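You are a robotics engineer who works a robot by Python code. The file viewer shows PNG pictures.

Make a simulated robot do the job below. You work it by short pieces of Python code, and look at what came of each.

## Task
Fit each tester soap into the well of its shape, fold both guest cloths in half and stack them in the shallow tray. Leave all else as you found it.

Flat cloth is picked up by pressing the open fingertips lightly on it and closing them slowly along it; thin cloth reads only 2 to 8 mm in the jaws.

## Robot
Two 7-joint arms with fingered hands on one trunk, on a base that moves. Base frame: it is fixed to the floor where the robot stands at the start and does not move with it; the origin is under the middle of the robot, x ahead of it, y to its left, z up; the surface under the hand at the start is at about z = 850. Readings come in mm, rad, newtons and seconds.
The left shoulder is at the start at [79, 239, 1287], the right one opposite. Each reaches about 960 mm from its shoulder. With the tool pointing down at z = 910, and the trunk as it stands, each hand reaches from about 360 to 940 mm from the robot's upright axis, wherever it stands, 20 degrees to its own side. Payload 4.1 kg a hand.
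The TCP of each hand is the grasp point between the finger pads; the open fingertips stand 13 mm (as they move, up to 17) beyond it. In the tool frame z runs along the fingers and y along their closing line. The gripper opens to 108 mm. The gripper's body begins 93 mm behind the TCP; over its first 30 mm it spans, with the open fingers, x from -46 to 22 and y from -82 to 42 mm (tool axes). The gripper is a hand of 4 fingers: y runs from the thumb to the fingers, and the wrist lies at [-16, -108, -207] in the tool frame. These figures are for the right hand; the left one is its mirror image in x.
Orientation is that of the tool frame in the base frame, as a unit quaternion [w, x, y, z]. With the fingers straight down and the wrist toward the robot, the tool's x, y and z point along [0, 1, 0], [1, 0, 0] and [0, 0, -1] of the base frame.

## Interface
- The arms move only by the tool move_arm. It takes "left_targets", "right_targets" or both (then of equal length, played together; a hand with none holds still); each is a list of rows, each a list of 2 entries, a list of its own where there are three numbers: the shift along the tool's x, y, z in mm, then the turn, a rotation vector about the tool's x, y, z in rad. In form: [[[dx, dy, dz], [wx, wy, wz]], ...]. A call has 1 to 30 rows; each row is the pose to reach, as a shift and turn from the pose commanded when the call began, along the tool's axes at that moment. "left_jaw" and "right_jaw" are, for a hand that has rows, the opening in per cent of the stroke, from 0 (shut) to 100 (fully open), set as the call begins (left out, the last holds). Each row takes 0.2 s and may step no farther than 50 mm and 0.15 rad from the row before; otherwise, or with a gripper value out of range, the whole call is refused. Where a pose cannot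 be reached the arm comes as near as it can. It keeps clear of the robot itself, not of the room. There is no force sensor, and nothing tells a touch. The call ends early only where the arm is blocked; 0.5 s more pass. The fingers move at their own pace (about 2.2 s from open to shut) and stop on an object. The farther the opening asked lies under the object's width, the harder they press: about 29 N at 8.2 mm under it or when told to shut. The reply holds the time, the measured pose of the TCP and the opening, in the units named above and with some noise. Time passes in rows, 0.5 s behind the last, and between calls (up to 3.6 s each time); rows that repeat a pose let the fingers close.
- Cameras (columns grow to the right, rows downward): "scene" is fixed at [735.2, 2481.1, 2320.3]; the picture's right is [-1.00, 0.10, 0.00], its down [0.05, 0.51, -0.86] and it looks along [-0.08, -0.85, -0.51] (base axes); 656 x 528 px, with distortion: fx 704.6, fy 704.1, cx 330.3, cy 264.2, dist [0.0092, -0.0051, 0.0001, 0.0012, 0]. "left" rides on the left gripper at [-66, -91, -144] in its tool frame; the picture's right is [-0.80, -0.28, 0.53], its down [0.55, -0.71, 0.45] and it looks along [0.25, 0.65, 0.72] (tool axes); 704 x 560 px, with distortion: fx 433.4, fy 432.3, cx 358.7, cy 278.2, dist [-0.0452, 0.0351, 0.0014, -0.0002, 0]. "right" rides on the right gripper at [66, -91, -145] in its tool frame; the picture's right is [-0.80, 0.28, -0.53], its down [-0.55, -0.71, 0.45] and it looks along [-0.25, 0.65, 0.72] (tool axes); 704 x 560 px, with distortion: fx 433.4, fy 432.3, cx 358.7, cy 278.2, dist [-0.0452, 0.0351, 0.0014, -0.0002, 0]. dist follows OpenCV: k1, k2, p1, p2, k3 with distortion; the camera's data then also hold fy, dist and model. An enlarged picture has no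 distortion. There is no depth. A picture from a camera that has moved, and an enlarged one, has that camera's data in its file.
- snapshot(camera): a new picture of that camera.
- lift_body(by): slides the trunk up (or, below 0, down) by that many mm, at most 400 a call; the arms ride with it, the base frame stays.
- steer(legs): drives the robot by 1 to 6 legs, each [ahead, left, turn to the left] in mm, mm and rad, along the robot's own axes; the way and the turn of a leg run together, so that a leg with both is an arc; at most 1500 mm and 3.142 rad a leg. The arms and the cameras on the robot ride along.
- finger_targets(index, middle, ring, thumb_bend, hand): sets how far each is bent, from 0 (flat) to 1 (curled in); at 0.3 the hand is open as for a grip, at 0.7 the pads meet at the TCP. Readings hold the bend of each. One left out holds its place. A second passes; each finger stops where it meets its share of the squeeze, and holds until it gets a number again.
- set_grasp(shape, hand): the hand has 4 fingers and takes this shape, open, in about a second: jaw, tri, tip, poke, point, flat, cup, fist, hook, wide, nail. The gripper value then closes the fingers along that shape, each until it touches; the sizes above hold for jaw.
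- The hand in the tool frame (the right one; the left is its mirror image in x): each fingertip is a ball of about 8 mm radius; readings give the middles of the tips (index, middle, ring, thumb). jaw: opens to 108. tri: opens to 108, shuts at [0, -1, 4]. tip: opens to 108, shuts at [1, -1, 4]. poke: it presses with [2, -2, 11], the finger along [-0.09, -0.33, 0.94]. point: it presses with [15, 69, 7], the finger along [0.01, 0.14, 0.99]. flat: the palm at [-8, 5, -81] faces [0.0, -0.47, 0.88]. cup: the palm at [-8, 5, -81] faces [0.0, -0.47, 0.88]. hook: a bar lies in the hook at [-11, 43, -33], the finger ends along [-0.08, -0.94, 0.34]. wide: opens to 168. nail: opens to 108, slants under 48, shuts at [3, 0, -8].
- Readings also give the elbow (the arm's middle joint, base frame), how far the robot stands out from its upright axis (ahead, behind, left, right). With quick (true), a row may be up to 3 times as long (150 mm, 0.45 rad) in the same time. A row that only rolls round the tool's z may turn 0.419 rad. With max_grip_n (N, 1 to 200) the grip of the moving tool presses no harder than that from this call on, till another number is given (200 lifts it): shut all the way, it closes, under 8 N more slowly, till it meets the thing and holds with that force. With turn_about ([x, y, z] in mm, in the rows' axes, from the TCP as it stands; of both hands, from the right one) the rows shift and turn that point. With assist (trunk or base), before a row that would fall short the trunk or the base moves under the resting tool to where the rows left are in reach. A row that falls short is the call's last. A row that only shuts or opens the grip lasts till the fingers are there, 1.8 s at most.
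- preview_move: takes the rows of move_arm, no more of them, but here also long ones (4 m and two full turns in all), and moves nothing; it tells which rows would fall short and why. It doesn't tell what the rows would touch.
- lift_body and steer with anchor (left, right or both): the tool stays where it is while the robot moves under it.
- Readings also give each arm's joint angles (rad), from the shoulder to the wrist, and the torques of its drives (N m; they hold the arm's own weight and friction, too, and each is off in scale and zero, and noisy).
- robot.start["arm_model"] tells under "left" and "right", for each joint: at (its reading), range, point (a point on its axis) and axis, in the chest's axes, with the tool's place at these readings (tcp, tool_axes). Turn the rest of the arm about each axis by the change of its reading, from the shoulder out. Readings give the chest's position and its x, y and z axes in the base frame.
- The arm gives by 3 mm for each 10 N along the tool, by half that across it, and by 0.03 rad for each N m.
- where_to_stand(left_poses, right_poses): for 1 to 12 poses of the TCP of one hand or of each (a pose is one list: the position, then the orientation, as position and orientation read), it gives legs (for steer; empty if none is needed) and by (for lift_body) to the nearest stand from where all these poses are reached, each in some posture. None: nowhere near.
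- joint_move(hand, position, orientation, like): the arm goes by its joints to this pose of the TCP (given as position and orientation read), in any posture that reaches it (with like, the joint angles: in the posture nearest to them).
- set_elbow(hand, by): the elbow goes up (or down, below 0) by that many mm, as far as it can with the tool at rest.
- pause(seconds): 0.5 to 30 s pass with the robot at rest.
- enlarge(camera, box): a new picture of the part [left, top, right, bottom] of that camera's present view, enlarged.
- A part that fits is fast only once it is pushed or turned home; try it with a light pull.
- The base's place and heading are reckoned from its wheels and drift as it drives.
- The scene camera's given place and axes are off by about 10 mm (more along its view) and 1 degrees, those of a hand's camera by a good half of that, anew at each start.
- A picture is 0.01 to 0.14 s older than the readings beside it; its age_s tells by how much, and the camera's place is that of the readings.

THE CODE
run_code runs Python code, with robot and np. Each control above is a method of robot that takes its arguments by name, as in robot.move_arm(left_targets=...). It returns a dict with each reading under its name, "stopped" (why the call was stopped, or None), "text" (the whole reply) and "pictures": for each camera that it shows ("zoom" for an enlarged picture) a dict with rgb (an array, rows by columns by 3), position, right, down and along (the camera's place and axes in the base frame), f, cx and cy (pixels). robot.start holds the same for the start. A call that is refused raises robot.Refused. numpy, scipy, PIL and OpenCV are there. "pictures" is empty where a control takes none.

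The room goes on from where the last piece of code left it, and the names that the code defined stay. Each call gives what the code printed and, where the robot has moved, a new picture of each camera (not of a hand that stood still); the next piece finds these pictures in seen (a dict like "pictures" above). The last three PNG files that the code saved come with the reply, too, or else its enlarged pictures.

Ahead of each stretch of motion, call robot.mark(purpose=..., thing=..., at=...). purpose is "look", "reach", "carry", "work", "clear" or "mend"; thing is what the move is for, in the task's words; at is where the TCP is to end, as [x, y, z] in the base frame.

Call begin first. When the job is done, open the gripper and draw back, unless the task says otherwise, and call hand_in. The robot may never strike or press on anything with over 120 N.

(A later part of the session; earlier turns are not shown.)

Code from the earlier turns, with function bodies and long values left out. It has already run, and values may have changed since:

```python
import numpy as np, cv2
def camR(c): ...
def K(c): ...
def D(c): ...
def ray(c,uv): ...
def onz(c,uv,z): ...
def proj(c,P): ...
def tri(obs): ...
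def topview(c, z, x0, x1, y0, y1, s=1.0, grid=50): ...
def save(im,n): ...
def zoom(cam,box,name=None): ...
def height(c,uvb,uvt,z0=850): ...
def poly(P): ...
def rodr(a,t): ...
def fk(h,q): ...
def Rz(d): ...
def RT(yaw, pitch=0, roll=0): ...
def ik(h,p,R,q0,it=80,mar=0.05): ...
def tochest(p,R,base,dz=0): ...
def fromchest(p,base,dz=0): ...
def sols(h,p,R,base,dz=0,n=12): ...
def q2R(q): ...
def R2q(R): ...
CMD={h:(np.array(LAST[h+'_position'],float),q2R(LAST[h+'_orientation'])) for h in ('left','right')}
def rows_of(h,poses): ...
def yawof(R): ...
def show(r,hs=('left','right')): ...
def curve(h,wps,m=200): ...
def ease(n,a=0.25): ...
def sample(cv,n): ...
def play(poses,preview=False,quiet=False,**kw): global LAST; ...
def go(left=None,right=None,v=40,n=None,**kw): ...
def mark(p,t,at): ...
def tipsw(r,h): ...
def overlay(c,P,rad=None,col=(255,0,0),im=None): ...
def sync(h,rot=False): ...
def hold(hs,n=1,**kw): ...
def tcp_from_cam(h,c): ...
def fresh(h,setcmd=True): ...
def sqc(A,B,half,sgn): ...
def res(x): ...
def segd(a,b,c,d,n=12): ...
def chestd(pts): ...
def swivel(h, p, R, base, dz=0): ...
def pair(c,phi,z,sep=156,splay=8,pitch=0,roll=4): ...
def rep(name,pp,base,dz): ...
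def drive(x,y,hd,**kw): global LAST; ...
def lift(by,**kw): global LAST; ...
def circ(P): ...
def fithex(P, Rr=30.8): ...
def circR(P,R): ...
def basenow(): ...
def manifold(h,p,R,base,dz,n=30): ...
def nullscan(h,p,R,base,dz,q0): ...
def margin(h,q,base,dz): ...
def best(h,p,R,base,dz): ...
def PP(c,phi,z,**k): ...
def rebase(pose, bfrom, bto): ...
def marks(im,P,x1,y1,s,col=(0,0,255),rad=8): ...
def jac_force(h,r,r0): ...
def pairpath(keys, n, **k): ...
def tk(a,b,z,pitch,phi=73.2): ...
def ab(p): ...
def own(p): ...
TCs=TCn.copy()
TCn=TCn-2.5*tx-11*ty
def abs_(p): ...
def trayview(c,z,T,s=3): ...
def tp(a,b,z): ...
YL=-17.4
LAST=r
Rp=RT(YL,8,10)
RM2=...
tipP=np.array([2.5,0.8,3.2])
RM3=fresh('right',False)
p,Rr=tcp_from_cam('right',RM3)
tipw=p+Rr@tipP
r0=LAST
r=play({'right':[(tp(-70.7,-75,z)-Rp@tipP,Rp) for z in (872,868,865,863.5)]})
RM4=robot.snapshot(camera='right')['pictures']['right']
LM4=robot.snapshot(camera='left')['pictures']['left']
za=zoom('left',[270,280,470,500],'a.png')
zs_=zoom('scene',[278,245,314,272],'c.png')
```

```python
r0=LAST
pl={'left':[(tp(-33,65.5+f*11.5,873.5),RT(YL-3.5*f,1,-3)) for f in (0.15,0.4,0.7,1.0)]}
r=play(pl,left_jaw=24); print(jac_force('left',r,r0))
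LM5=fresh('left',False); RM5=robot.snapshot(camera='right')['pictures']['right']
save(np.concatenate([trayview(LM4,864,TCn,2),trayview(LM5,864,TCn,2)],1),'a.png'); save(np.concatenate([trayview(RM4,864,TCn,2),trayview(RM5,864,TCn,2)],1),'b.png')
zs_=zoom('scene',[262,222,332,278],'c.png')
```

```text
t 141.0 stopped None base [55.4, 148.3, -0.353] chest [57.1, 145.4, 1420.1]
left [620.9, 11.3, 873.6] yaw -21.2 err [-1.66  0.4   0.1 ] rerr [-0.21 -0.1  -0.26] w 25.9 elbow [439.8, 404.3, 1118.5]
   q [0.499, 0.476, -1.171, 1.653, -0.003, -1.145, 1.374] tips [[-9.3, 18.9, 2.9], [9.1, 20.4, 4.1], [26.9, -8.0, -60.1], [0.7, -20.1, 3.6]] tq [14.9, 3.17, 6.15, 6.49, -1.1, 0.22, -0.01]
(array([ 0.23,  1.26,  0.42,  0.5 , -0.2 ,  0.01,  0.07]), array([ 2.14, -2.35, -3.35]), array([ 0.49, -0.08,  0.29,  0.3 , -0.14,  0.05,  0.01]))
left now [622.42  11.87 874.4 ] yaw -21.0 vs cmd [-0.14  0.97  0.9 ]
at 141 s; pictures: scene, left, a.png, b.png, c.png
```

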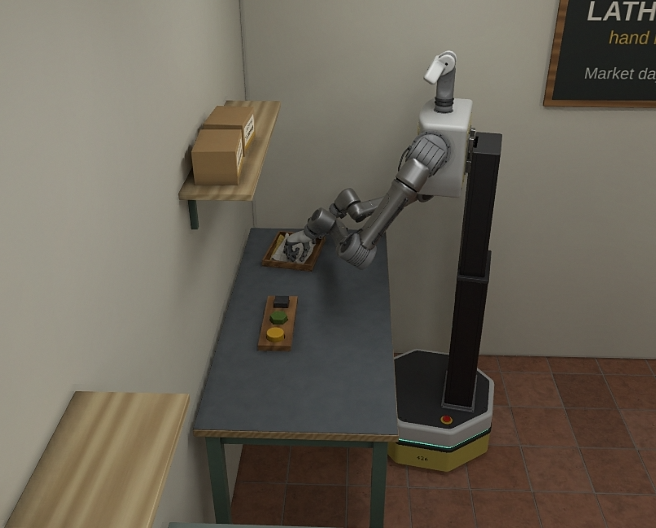

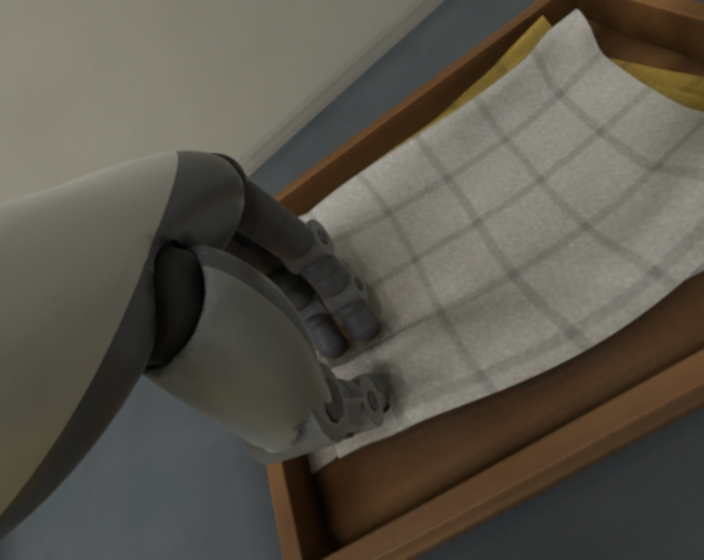

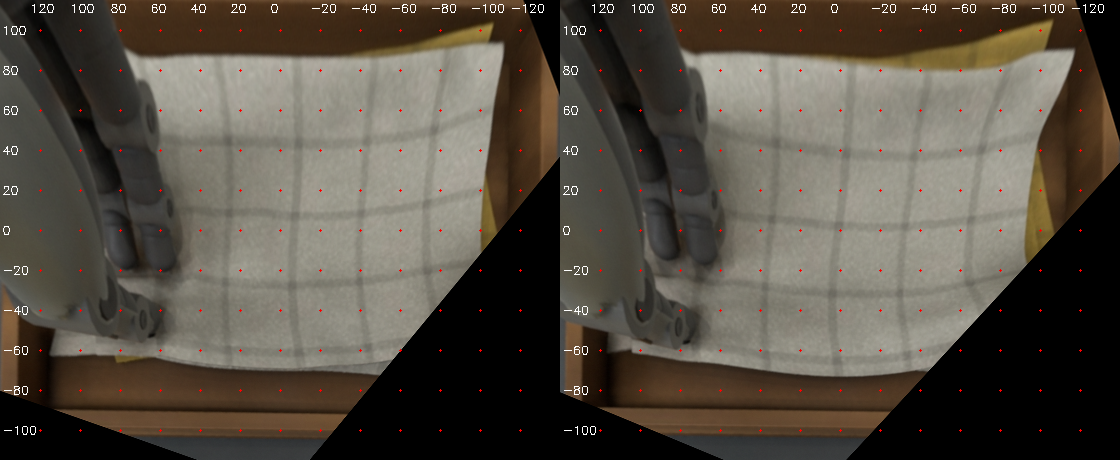

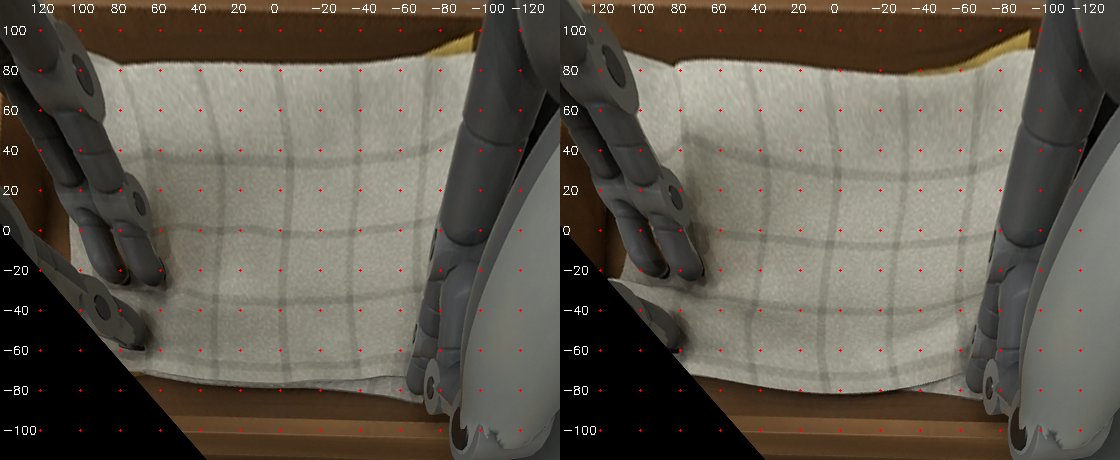

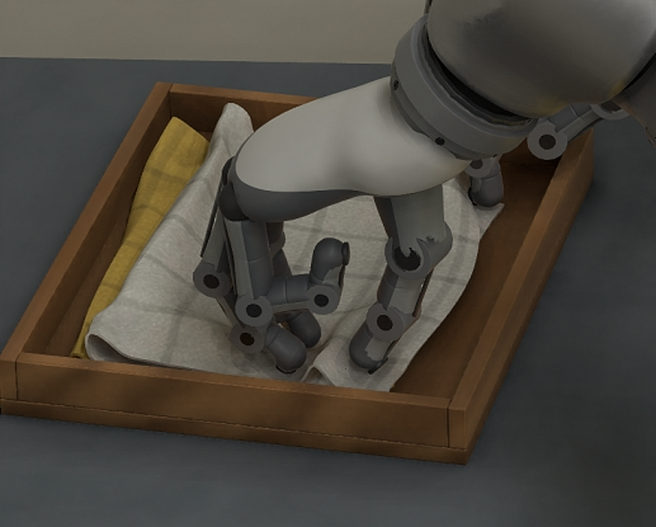

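```python
fresh('left'); fresh('right')
pL=CMD['left'][0]; pR=CMD['right'][0]
r=go(left=[(pL+[0,0,25],CMD['left'][1]),(tp(-45,175,985),RT(YL,1,-3))],right=[(pR+[-1,0,22],Rp),(tp(0,-105,950),RT(YL,4,6))],v=36,left_jaw=30)
LM6=fresh('left',False); RM6=fresh('right',False)
zs_=zoom('scene',[262,222,332,278],'c.png')
```

```text
left now [620.19  11.21 873.08] yaw -21.1 vs cmd [-2.37  0.31 -0.42]
right now [ 540.66 -127.36  869.22] yaw -17.2 vs cmd [ 1.55 -1.96  3.14]
t 143.0 stopped None base [55.4, 148.3, -0.353] chest [59.6, 145.7, 1419.2]
left [643.5, 110.2, 983.4] yaw -17.8 err [ 3.08  2.2  -1.6 ] rerr [-0.3  -0.08 -0.39] w 32.9 elbow [455.9, 500.6, 1169.2]
   q [0.469, 0.764, -1.026, 2.056, 0.154, -1.316, 1.326] tips [[-9.5, 23.6, 4.0], [9.5, 23.1, 3.5], [26.9, -8.0, -60.1], [2.0, -24.1, 3.5]] tq [15.15, 6.45, 7.77, 6.44, -1.39, 0.29, -0.05]
right [599.2, -173.2, 948.6] yaw -17.1 err [-0.43 -0.56 -1.4 ] rerr [-0.03  0.23  0.25] w 0.0 elbow [147.6, -260.3, 1084.0]
   q [0.337, 0.37, -0.703, 1.772, 0.052, -1.189, 0.871] tips [[2.7, 0.1, 2.9], [-9.6, -4.1, -51.2], [-27.0, -6.9, -59.6], [5.8, -3.5, -44.1]] tq [14.12, 2.67, 6.28, 8.72, -1.23, 0.56, 0.24]
left now [643.19 111.66 982.34] yaw -18.0 vs cmd [ 2.78  3.66 -2.66]
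right now [ 598.6  -171.89  947.96] yaw -17.2 vs cmd [-1.03  0.76 -2.04]
at 143 s; pictures: scene, right, left, c.png
```

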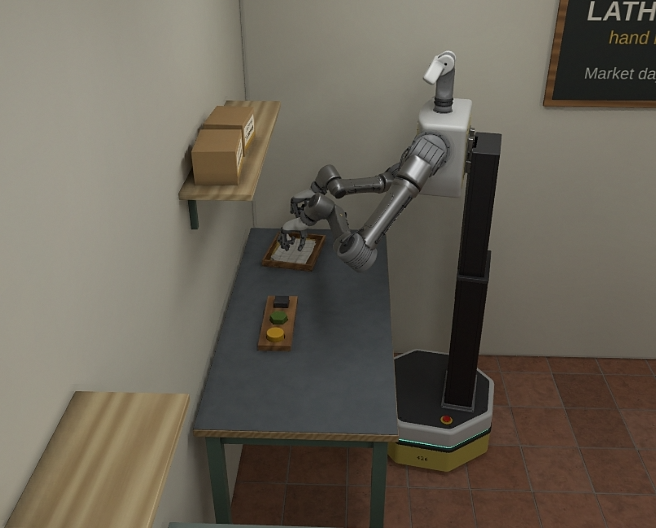

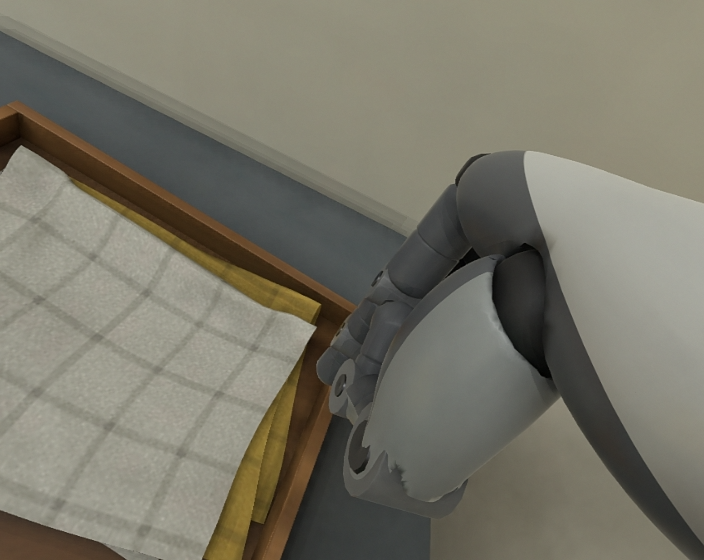

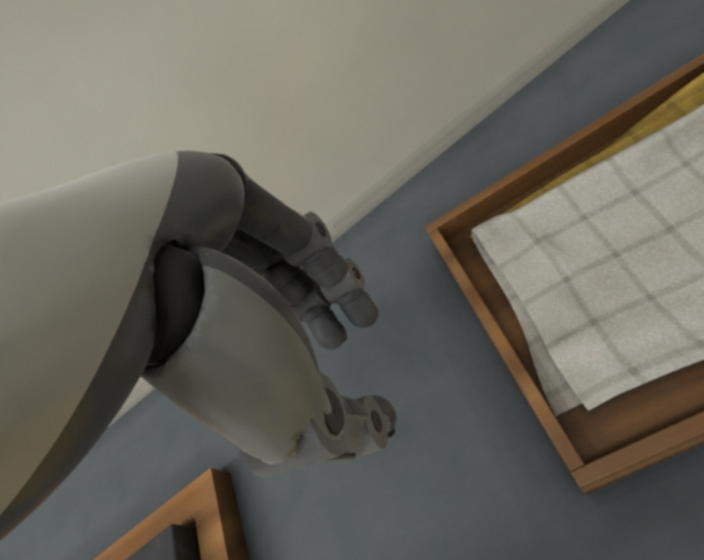

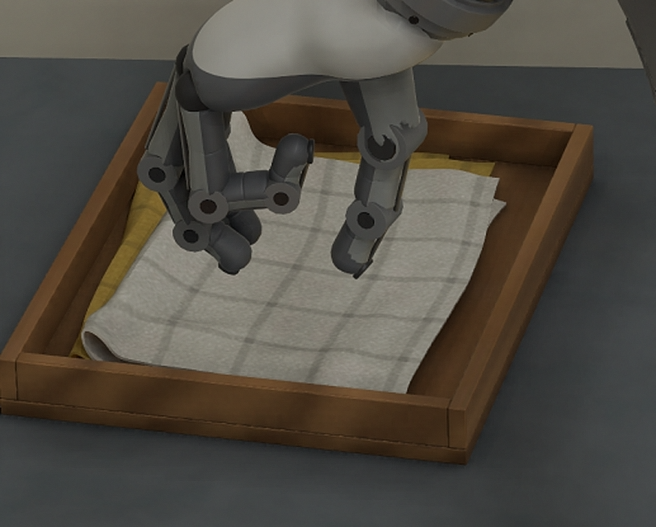

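```python
print('R top/bot',abs_(onz(zs_,[(499,178)],864)),abs_(onz(zs_,[(506,201)],859.5)))
print('L top/bot',ab(onz(LM6,[(588,410)],864)),ab(onz(LM6,[(556,416)],861)))
print('yellow R top/bot',abs_(onz(zs_,[(494,163)],861)),abs_(onz(zs_,[(449,155)],859.5)))
zsn=dict(zs_); zsn['position']=zs_['position']+np.r_[TCn-TCs,0]
for nm,o in (('curlR',[(zsn,(237,110)),(RM6,(316,326))]),('curlL',[(zsn,(86,325)),(LM6,(472,231))])):
    p,e=tri(o); print(nm,ab(p),p[2],e)
za=zoom('right',[200,240,380,400],'a.png'); zb_=zoom('scene',[268,226,300,252],'b.png'); zc=zoom('left',[440,170,704,440],'c.png')
```

```text
R top/bot [[-66.24 -95.  ]] [[-72.26 -82.65]]
L top/bot [[-66.9  104.59]] [[-61.27 120.72]]
yellow R top/bot [[ -59.62 -113.53]] [[ -37.13 -119.32]]
curlR [ 53.72 -91.5 ] 886.3703356031527 [1.596626673445718, 1.5966266734457297]
curlL [71.48 99.57] 881.2338570451476 [0.43800030707968657, 0.438000307079591]
at 143 s; pictures: a.png, b.png, c.png
```

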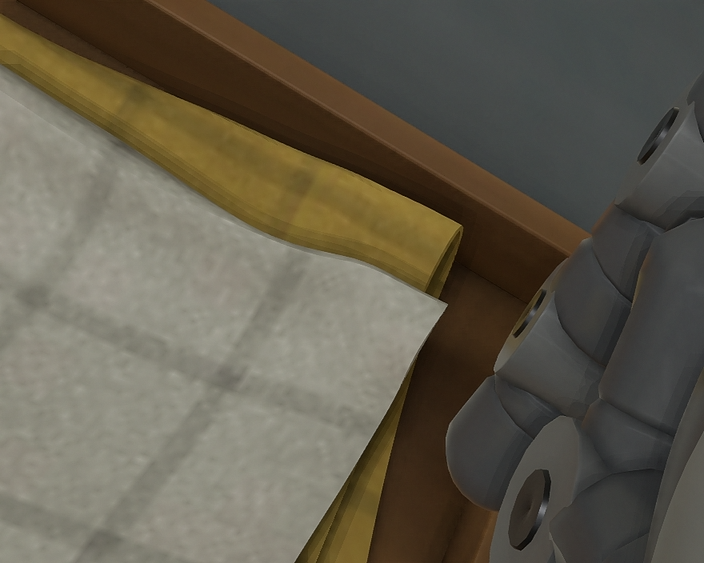

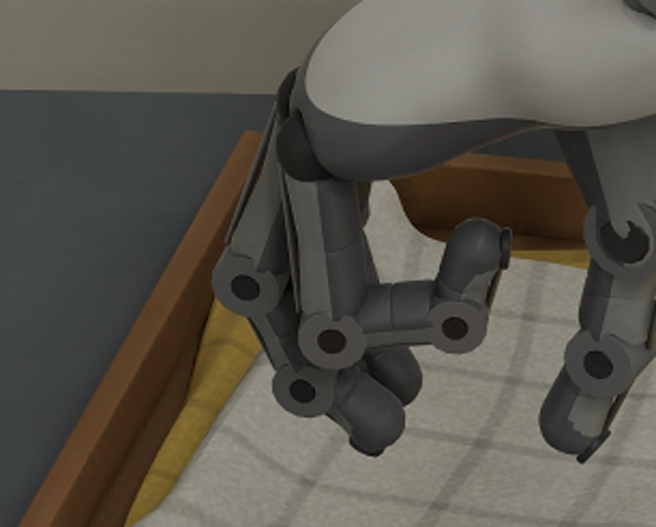

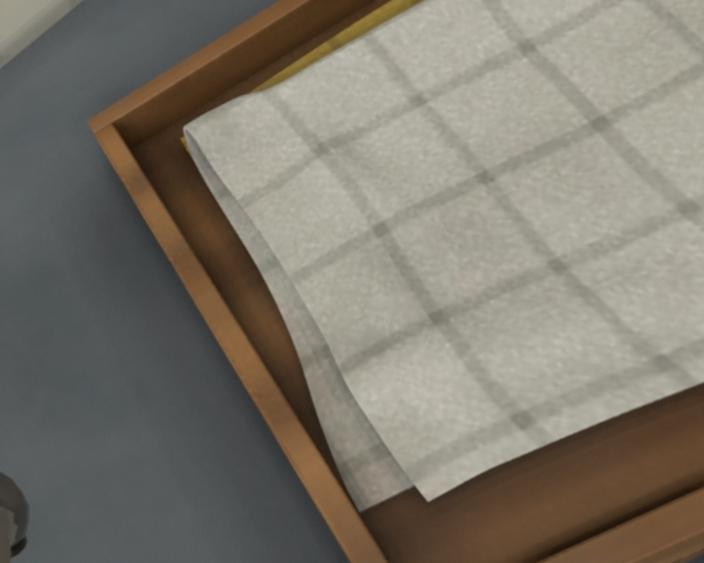

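```python
fresh('left'); fresh('right'); r0=LAST
Rq=RT(YL,4,6)
mark('mend','white guest cloth',tp(55,-86,880))
kw=dict(right=[(tp(44,-88,915)-Rq@tipP,Rq),(tp(51,-86,893)-Rq@tipP,Rq),(tp(55,-86,875.5)-Rq@tipP,Rq)],left=[((545,270,1010),RT(-17))],n=9)
r=go(preview=True,**kw)
if 'every row is in reach' in r['text']:
    r=go(left_jaw=100,**kw); print(jac_force('right',r,r0))
    za=zoom('right',[200,260,400,440],'a.png'); zs_=zoom('scene',[262,222,332,278],'c.png')
```

```text
left now [643.19 111.66 982.34] yaw -18.0 vs cmd [ 2.78  3.66 -2.66]
right now [ 598.6  -171.89  947.96] yaw -17.2 vs cmd [-1.03  0.76 -2.04]
every row is in reach
left fingertips at the last pose, as now bent (base frame): [[565.0, 251.0, 1008.0], [570.0, 269.0, 1008.0], [546.0, 296.0, 1072.0], [523.0, 277.0, 1009.0]]
right fingertips at the last pose, as now bent (base frame): [[657.0, -171.0, 875.0], [644.0, -187.0, 927.0], [635.0, -203.0, 934.0], [650.0, -171.0, 922.0]]
t 145.7 stopped None base [55.4, 148.3, -0.353] chest [58.6, 147.0, 1421.3]
left [546.3, 268.4, 1012.7] yaw -17.5 err [ 1.3 -1.6  2.7] rerr [-0.32  0.05 -0.5 ] w 104.2 elbow [369.4, 642.5, 1247.2]
   q [0.117, 1.15, -0.948, 2.45, 0.033, -1.281, 1.388] tips [[-10.7, 61.3, 3.7], [9.3, 61.7, 4.7], [26.9, -8.0, -60.1], [8.3, -61.5, 2.2]] tq [8.1, 11.42, 6.41, 7.05, -1.41, 0.22, -0.03]
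right [654.5, -173.8, 878.5] yaw -17.1 err [-1.49 -0.45  0.14] rerr [-0.03  0.23  0.25] w 0.0 elbow [188.3, -230.5, 1089.1]
   q [0.422, 0.267, -0.717, 1.388, 0.026, -0.937, 0.874] tips [[2.7, 0.1, 2.9], [-9.6, -4.1, -51.2], [-27.0, -6.9, -59.6], [5.8, -3.5, -44.1]] tq [16.0, 1.91, 5.42, 8.56, -1.17, 0.6, 0.14]
(array([ 1.88, -0.76, -0.86, -0.16,  0.06,  0.04, -0.1 ]), array([-4.79, -2.42,  2.51]), array([ 0.58, -0.06,  0.2 ,  0.4 , -0.11,  0.11,  0.01]))
at 146 s; pictures: scene, right, left, a.png, c.png
```

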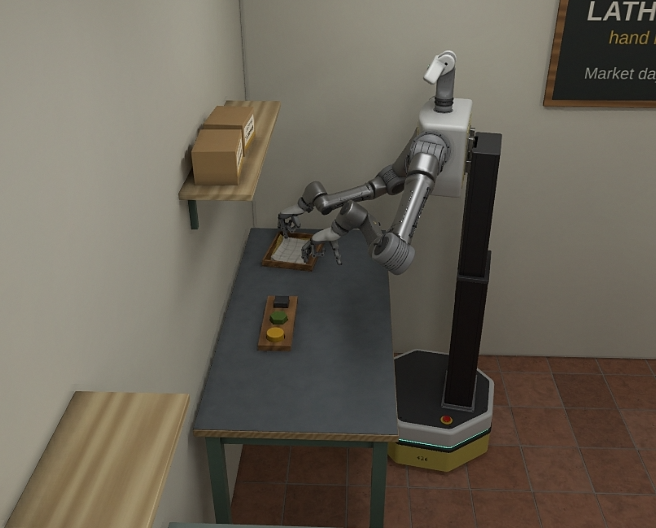

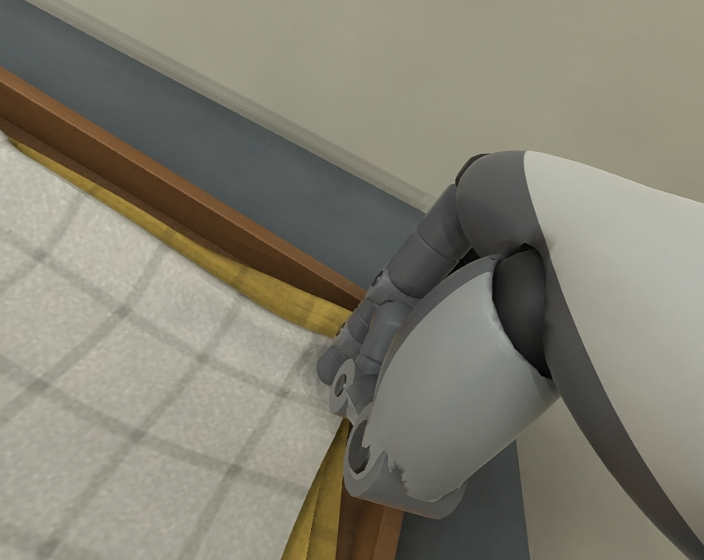

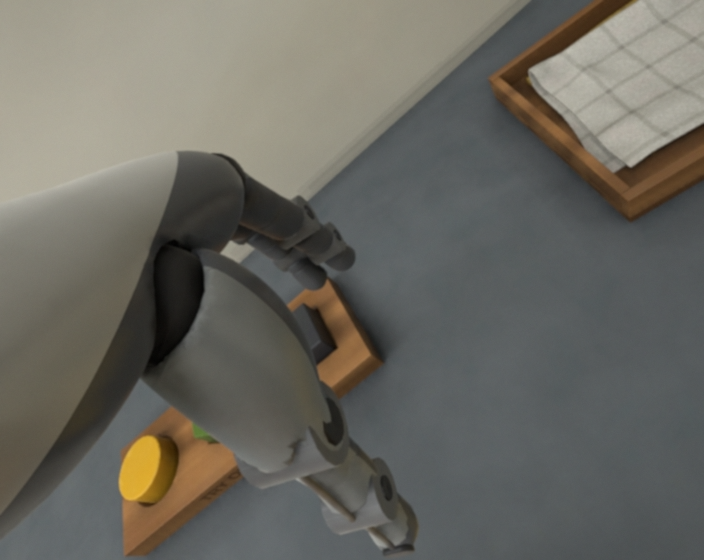

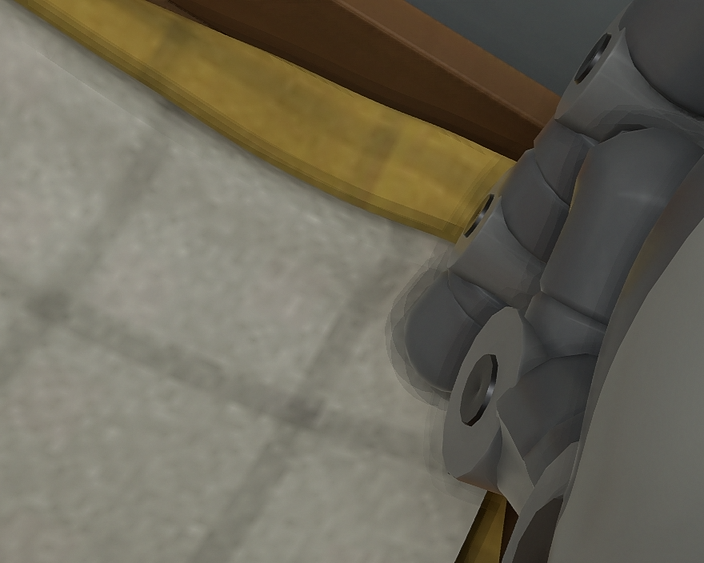

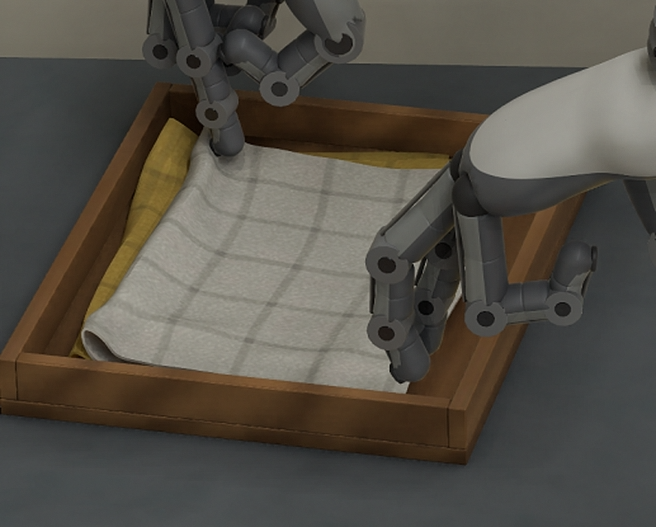

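```python
p=CMD['right'][0]
r=play({'right':[(p+[0.5,0,-2.5],Rq),(p+[1,0,-3.5],Rq)]},quiet=True)
mark('clear','white guest cloth',(530,-150,1010))
r=go(right=[(p+[0,0,30],Rq),((530,-150,1010),RT(-17))],v=38)
RM7=fresh('right',False); LM7=fresh('left',False)
zs_=zoom('scene',[262,222,332,278],'c.png'); za=zoom('scene',[266,226,302,262],'a.png')
```

```text
t 148.5 stopped None base [55.4, 148.3, -0.353] chest [57.8, 146.8, 1420.0]
right [531.6, -153.1, 1008.8] yaw -16.8 err [ 1.6 -3.1 -1.2] rerr [ 0.18 -0.44  0.17] w 0.0 elbow [132.6, -264.5, 1085.7]
   q [0.312, 0.393, -0.735, 2.065, 0.03, -1.548, 0.853] tips [[2.7, 0.1, 2.9], [-9.6, -4.1, -51.2], [-27.0, -6.9, -59.6], [5.8, -3.5, -44.1]] tq [12.78, 1.73, 6.22, 8.17, -1.12, 0.39, 0.13]
right now [ 531.15 -153.03 1009.03] yaw -16.9 vs cmd [ 1.15 -3.03 -0.97]
left now [ 546.25  269.35 1012.22] yaw -17.4 vs cmd [ 1.25 -0.65  2.22]
at 148 s; pictures: scene, right, c.png, a.png
```

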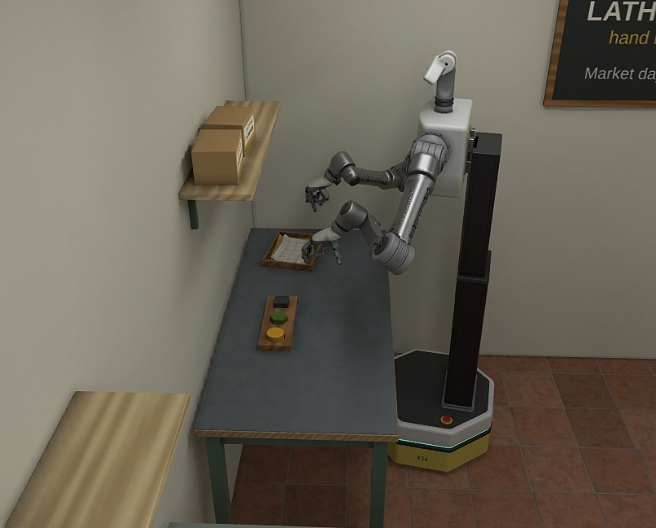

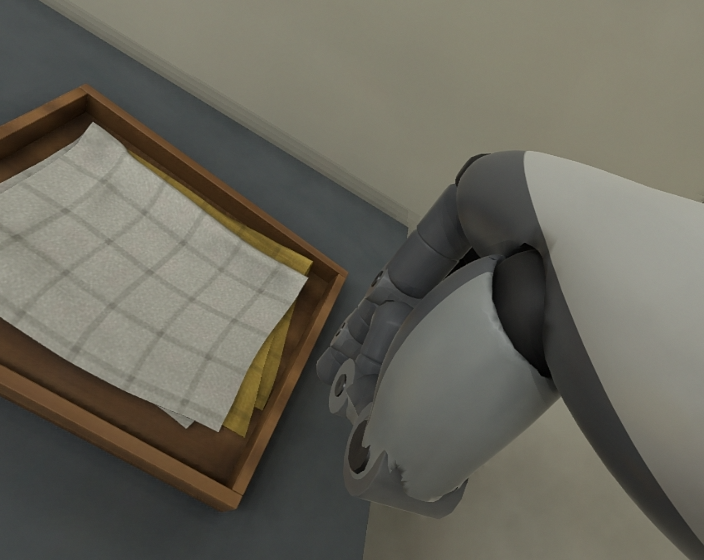

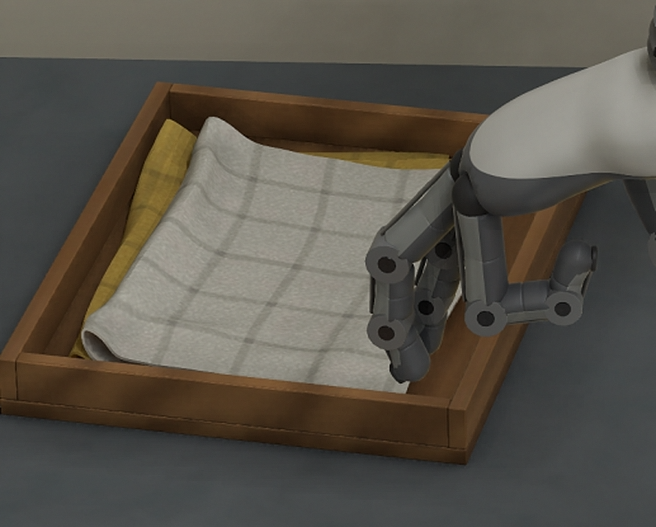

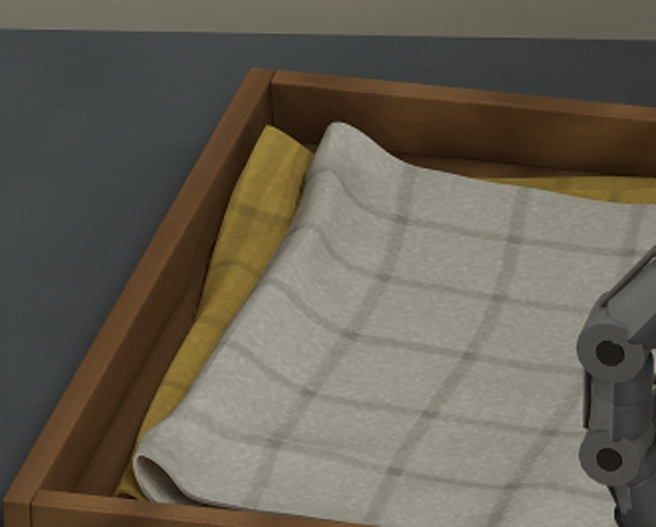

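```python
r=robot.set_grasp(shape='jaw',hand='right'); LAST=r; print(r['right_width'],r['left_width'])
zbd=zoom('scene',[246,288,316,354],'a.png')
print('board',onz(zbd,[(0,0)],872).shape)
RM8=robot.snapshot(camera='right')['pictures']['right']
zsn=dict(zs_); zsn['position']=zs_['position']+np.r_[TCn-TCs,0]
p,e=tri([(zsn,(211,116)),(RM7,(308,278))]); print('fold end',ab(p),p[2],e)
print('white R gap',np.linalg.norm(onz(RM8,[(219,431)],864)-onz(RM8,[(186,428)],860)),'yellow R gap',np.linalg.norm(onz(RM8,[(244,437)],861)-onz(RM8,[(262,409)],859.5)))
zc=zoom('right',[0,70,370,520],'b.png'); zd=zoom('left',[480,0,704,230],'c.png')
```

```text
100.4 104.2
board (1, 3)
fold end [ 64.74 -95.94] 876.6610777648752 [5.332467224389915, 5.332467224389728]
white R gap 20.201519891465885 yellow R gap 23.133712407640775
at 149 s; pictures: scene, right, a.png, b.png, c.png
```

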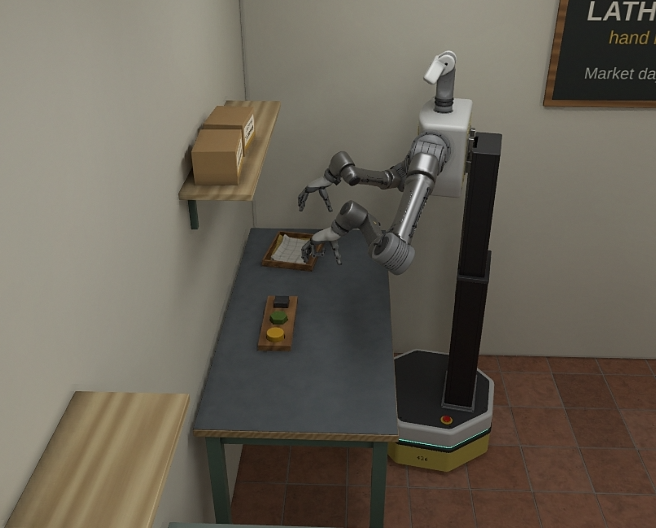

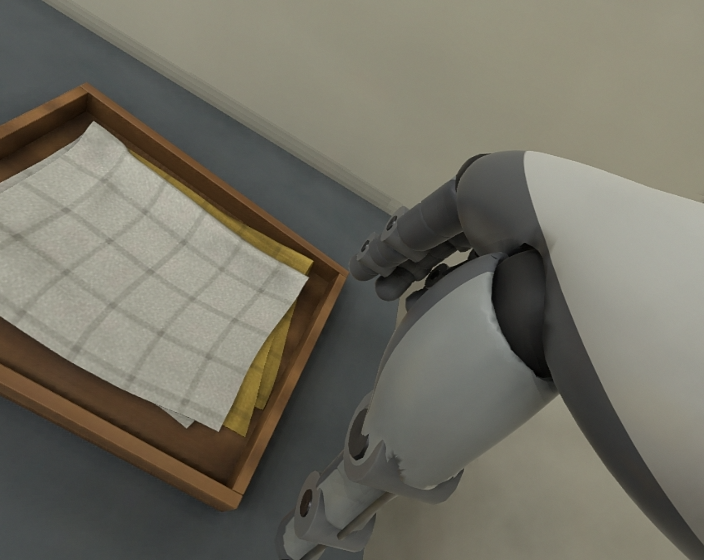

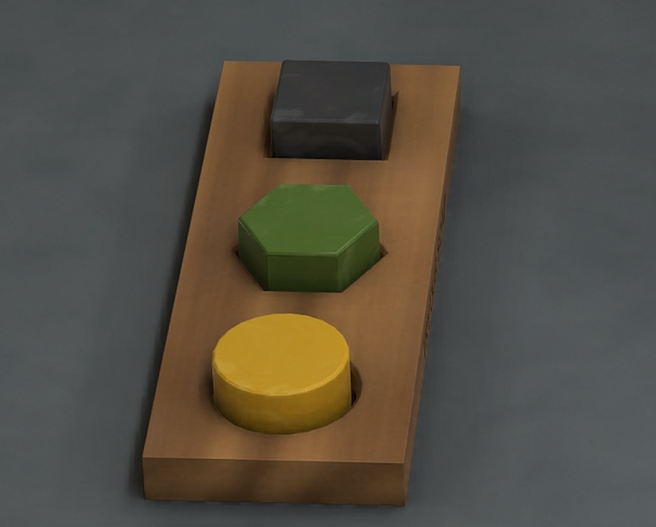

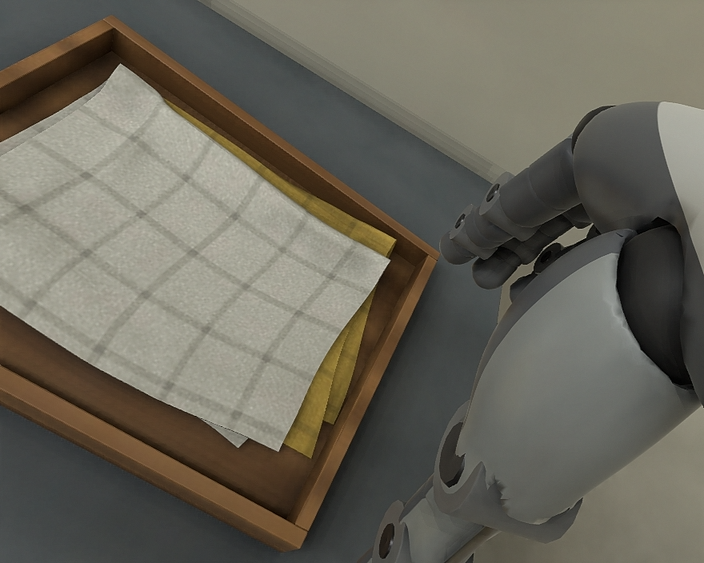

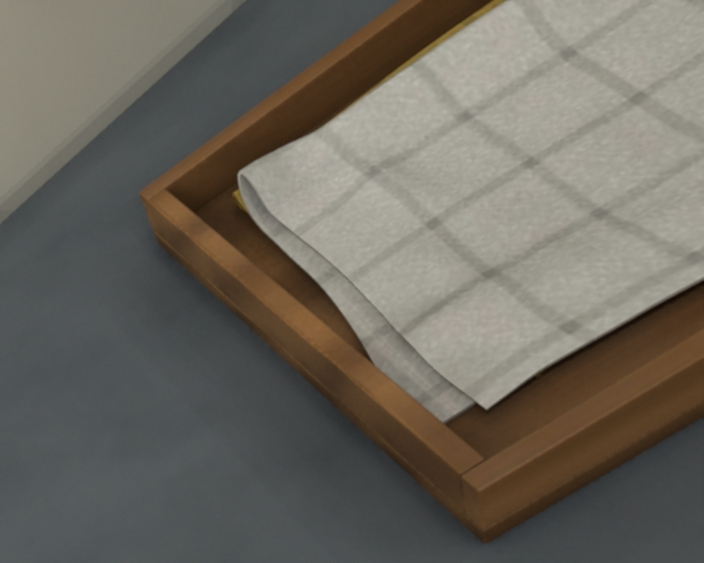

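Request:
hand_in()

```text
Handed in.
```

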